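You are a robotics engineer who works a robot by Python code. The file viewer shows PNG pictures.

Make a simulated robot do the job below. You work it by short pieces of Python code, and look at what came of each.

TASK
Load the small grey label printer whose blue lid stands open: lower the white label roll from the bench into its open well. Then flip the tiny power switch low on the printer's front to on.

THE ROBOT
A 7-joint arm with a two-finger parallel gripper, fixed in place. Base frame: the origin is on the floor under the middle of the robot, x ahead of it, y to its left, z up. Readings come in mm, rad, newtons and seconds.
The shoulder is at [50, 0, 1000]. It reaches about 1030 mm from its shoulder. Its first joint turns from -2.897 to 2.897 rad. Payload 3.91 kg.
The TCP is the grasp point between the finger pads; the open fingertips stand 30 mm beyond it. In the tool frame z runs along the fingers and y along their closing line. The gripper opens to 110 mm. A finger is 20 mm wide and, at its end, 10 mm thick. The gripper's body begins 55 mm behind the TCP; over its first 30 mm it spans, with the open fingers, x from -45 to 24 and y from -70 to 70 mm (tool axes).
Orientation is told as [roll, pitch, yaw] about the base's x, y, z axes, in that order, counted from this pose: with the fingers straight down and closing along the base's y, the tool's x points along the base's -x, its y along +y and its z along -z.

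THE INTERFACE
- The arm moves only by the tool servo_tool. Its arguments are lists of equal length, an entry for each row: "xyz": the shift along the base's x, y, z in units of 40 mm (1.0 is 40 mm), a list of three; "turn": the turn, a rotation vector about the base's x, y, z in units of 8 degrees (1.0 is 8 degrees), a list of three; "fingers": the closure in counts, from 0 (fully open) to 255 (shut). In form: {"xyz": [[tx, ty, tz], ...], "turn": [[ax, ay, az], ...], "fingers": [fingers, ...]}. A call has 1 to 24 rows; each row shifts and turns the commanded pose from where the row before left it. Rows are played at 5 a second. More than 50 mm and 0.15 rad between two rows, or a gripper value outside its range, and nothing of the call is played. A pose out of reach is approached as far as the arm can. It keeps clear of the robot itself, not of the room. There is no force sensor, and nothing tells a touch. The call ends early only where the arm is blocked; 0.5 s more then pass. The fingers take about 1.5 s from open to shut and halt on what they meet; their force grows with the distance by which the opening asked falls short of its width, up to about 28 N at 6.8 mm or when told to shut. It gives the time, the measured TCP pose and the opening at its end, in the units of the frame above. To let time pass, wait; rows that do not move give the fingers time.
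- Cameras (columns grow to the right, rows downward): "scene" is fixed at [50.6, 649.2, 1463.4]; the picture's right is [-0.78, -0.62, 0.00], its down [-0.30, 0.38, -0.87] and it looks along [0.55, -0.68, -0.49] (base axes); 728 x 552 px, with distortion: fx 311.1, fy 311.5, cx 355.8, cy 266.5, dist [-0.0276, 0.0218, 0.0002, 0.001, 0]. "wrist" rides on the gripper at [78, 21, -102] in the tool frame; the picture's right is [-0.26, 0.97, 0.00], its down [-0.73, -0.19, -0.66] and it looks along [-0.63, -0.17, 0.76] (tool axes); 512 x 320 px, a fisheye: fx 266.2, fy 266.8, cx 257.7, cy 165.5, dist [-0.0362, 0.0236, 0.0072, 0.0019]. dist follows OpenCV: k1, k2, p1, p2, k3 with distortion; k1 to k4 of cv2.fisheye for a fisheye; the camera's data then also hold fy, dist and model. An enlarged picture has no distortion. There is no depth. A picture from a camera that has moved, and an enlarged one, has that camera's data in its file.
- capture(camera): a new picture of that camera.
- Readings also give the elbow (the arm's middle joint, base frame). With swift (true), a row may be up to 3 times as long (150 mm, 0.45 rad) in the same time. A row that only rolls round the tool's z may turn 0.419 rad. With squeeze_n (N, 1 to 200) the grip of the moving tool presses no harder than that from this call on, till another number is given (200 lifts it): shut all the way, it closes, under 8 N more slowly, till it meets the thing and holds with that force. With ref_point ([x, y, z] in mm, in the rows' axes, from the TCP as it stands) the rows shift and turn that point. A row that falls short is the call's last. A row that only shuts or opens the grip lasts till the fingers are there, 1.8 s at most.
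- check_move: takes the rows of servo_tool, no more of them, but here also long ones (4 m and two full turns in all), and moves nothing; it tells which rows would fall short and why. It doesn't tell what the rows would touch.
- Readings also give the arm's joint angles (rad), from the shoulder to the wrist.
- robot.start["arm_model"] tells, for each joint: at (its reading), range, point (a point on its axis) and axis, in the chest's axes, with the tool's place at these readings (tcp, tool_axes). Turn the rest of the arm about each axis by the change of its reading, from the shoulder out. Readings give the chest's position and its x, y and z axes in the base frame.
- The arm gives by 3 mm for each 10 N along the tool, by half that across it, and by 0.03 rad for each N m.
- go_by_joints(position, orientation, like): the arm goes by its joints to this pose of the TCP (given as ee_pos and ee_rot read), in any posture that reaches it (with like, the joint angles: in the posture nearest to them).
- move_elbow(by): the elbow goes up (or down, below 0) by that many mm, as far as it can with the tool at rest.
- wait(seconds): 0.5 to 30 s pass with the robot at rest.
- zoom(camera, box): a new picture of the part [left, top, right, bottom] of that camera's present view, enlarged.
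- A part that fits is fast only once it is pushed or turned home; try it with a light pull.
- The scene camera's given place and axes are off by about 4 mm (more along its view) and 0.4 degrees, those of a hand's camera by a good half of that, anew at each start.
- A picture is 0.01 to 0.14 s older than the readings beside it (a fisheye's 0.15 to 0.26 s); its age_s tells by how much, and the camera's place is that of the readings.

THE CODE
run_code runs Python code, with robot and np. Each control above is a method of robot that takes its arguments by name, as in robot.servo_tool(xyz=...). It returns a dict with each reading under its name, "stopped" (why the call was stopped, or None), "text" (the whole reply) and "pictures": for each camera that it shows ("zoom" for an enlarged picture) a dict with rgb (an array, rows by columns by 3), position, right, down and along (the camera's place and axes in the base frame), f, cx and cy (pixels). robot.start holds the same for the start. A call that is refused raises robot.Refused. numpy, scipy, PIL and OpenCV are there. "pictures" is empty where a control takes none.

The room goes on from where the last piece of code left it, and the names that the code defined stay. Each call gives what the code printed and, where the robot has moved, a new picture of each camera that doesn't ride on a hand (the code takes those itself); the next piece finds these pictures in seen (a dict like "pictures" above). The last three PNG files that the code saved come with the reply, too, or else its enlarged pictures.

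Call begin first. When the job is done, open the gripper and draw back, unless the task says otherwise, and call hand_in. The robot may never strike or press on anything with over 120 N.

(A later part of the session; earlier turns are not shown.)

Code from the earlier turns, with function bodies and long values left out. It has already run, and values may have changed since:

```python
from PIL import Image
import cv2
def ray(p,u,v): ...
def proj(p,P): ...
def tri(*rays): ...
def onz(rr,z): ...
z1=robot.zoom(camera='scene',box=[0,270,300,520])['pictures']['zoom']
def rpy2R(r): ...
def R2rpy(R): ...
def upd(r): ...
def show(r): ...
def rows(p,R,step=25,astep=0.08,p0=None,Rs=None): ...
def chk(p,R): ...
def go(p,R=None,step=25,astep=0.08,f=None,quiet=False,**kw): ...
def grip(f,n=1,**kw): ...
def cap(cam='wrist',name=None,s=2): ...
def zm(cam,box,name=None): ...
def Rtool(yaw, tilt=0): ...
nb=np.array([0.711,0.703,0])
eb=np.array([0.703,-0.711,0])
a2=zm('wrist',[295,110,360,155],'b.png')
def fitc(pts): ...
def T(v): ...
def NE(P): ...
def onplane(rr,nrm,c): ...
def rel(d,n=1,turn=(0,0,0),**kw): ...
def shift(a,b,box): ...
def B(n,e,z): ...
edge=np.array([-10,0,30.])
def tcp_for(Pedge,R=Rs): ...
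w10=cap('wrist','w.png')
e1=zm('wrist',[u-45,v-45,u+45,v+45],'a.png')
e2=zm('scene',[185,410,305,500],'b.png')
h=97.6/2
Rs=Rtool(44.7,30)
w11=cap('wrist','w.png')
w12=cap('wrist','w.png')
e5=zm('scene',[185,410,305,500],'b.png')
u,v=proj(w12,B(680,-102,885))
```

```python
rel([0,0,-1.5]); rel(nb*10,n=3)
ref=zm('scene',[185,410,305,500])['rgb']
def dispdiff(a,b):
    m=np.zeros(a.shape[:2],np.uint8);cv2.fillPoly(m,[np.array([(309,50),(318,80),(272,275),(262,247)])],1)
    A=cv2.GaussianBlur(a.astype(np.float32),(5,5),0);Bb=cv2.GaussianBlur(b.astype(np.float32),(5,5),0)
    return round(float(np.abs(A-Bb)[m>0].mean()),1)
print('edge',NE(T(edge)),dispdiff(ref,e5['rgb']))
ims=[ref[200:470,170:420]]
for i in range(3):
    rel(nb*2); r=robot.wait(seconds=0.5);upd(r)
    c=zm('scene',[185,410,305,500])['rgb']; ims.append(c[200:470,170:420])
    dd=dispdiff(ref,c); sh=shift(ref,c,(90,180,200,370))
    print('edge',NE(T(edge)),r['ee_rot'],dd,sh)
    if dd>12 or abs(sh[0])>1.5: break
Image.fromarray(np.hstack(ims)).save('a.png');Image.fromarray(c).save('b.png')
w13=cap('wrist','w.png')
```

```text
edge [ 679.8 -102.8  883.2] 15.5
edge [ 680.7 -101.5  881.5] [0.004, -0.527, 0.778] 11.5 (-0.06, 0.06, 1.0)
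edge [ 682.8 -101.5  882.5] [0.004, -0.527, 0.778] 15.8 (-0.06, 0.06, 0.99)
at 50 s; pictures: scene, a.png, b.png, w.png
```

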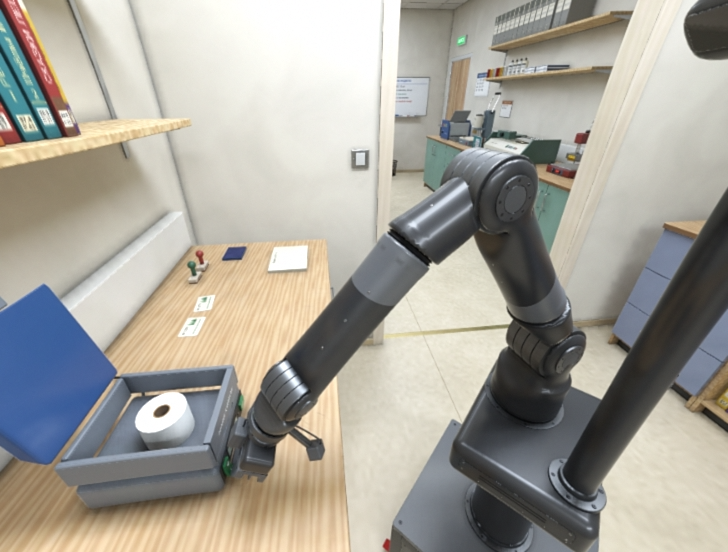

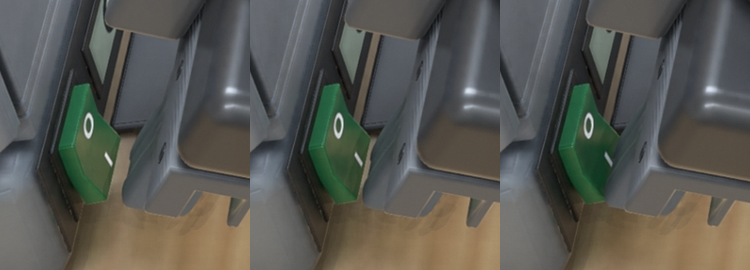

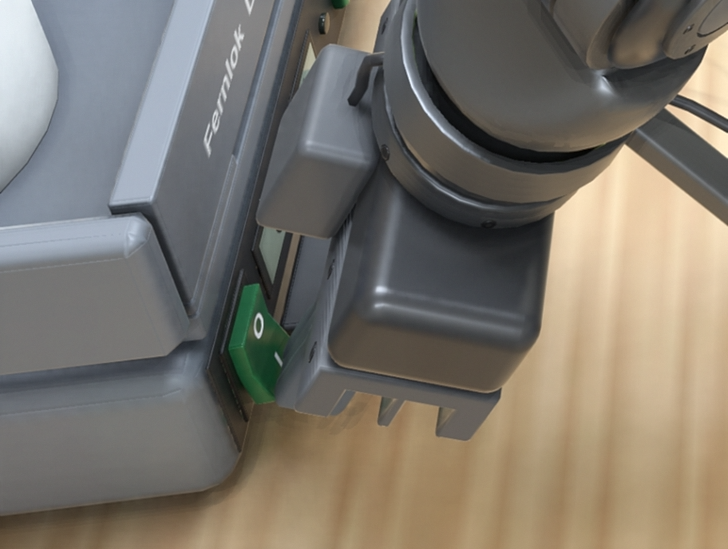

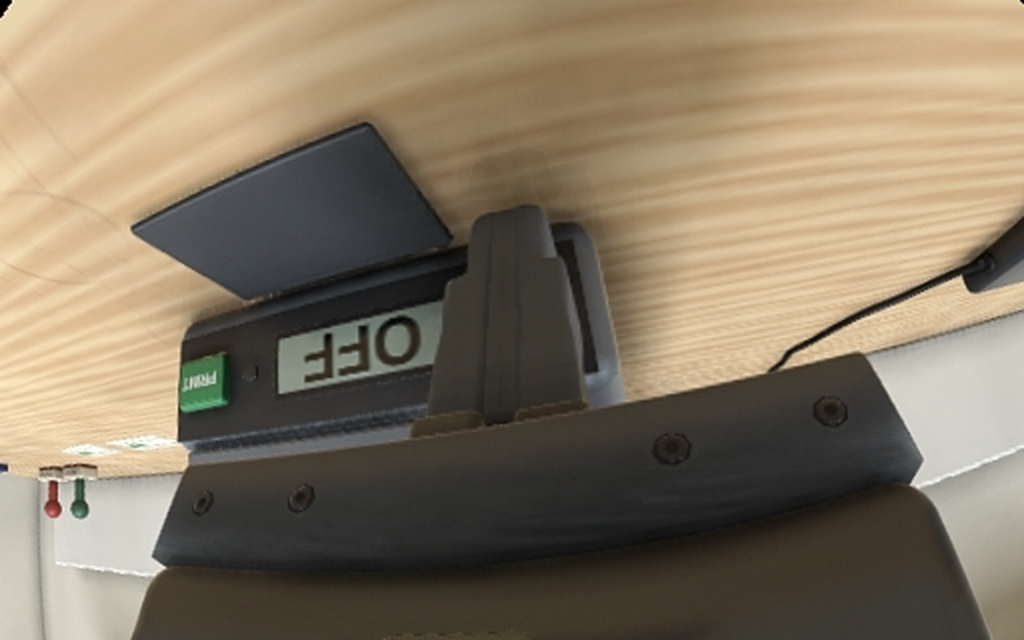

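```python
ref2=c
ims=[];wims=[]
for i in range(3):
    rel(nb*1.3); r=robot.wait(seconds=0.5);upd(r)
    c=zm('scene',[185,410,305,500])['rgb']; ims.append(c[240:450,190:360])
    wims.append(cap('wrist')['rgb'][120:225,80:250][::-1,::-1])
    sh=shift(ref,c,(90,180,200,370)); rk=shift(ref2,c,(238,280,270,342))
    print('edge',NE(T(edge)),r['ee_rot'],'printer',sh,'rocker top',rk,r['stopped'])
    if abs(sh[0])>1.5 or abs(rk[0])>5: break
im=np.vstack([np.hstack(ims),np.hstack(wims)])
Image.fromarray(im).resize((im.shape[1]*2,im.shape[0]*2),Image.LANCZOS).save('a.png');Image.fromarray(c).save('b.png')
```

```text
edge [ 683.5 -101.5  882.3] [0.004, -0.525, 0.778] printer (-0.06, 0.06, 0.99) rocker top (1.94, 0.06, 0.93) None
edge [ 685.6 -102.3  882.4] [0.004, -0.527, 0.778] printer (-0.19, 0.06, 0.98) rocker top (6.81, -1.19, 0.56) None
at 52 s; pictures: scene, a.png, b.png
```

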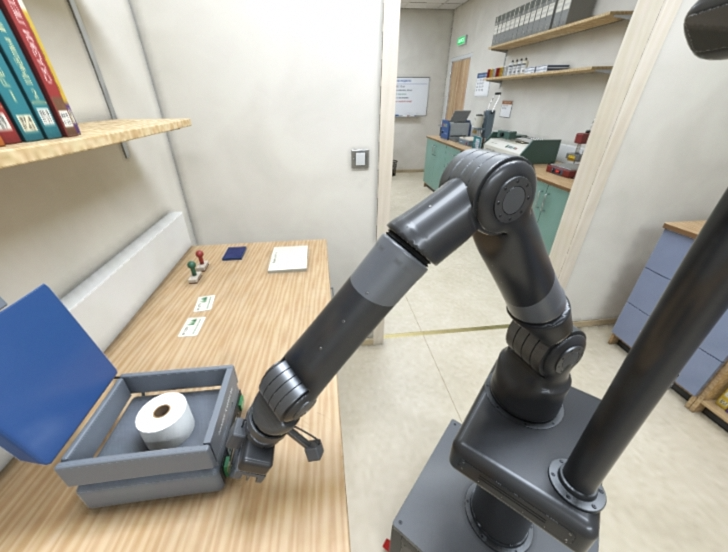

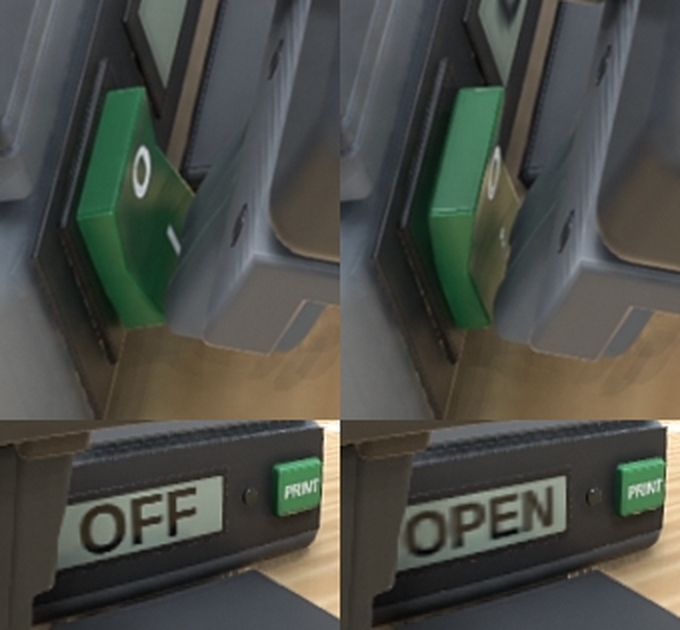

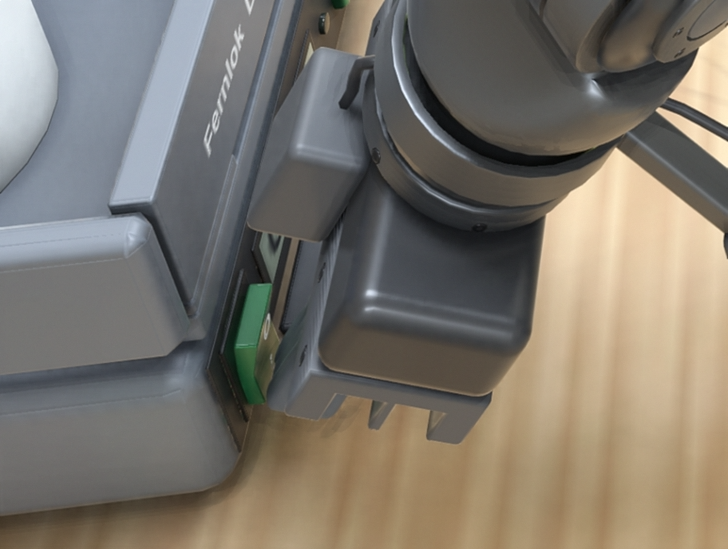

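```python
rel(-nb*30,n=3)
go(B(590,-80,1000),Rtool(44.7,20),step=20)
grip(0,squeeze_n=200)
r=robot.wait(seconds=2);upd(r)
w14=cap('wrist')
u,v=proj(w14,B(686,-38,900));print(u,v)
f1=zm('wrist',[u-95,v-75,u+95,v+75]);Image.fromarray(f1['rgb'][::-1,::-1]).save('a.png')
go(B(540,-20,1180),Rtool(44.7,0),step=25)
r=robot.wait(seconds=3);upd(r)
f2=zm('scene',[0,270,300,520],'b.png')
print('printer shift px',shift(z1['rgb'],f2['rgb'],(150,400,300,520)),'lid',shift(z1['rgb'],f2['rgb'],(80,20,180,100)),'cards',shift(z1['rgb'],f2['rgb'],(415,50,495,150)))
f3=zm('scene',[185,410,305,500],'c.png')
```

```text
t 54.2 pos [364.1, 472.5, 998.1] rot [0.001, -0.35, 0.781] open 0.0 q [-0.784, 0.279, 0.264, 1.925, -0.264, 0.62, 0.435] elbow [150.7, 114.3, 1392.9] stopped None
t 55.9 pos [363.7, 472.4, 998.4] rot [0.001, -0.35, 0.781] open 109.8 q [-0.784, 0.279, 0.264, 1.925, -0.264, 0.621, 0.435] elbow [150.7, 114.3, 1392.9] stopped None
230.6635658348823 125.80772640959643
t 60.0 pos [368.4, 391.4, 1181.2] rot [-0.002, 0.003, 0.78] open 109.8 q [-0.639, 0.164, 0.288, 1.566, -0.049, 1.424, 0.152] elbow [128.2, 71.9, 1410.4] stopped None
printer shift px (-0.06, 0.06, 0.99) lid (-0.06, -0.06, 1.0) cards (0.06, -0.06, 0.99)
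at 63 s; pictures: scene, a.png, b.png, c.png
```

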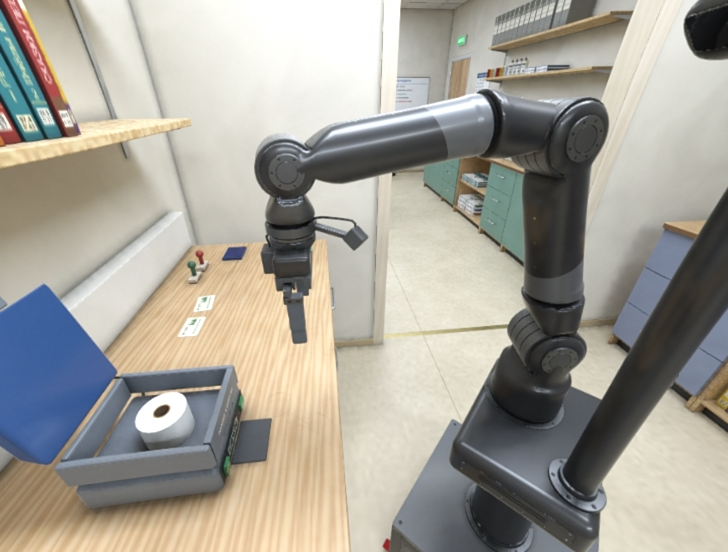

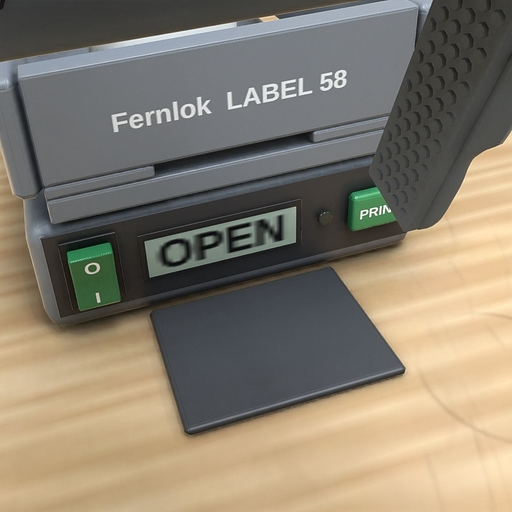

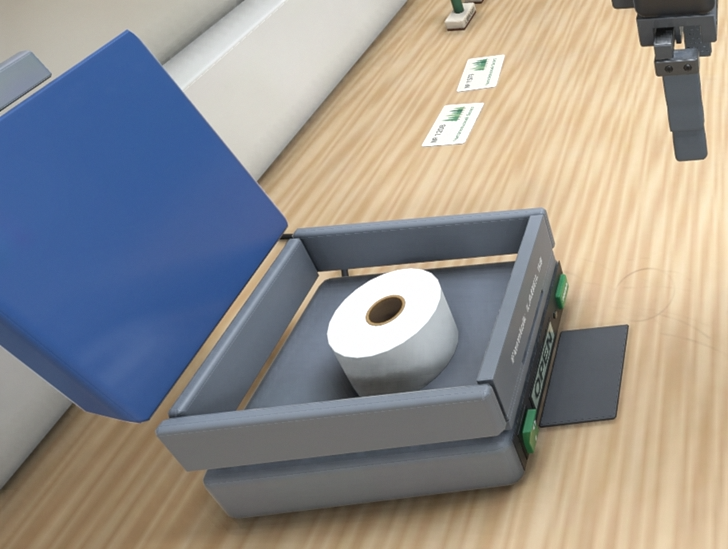

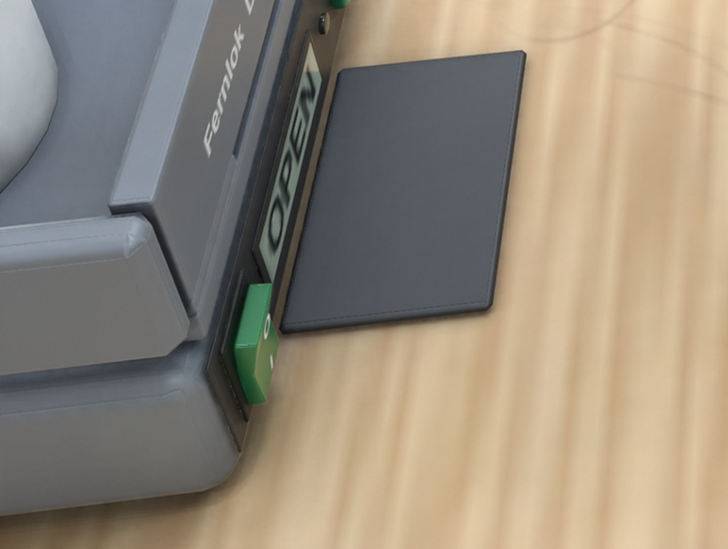

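Request:
hand_in()

```text
Handed in.
```

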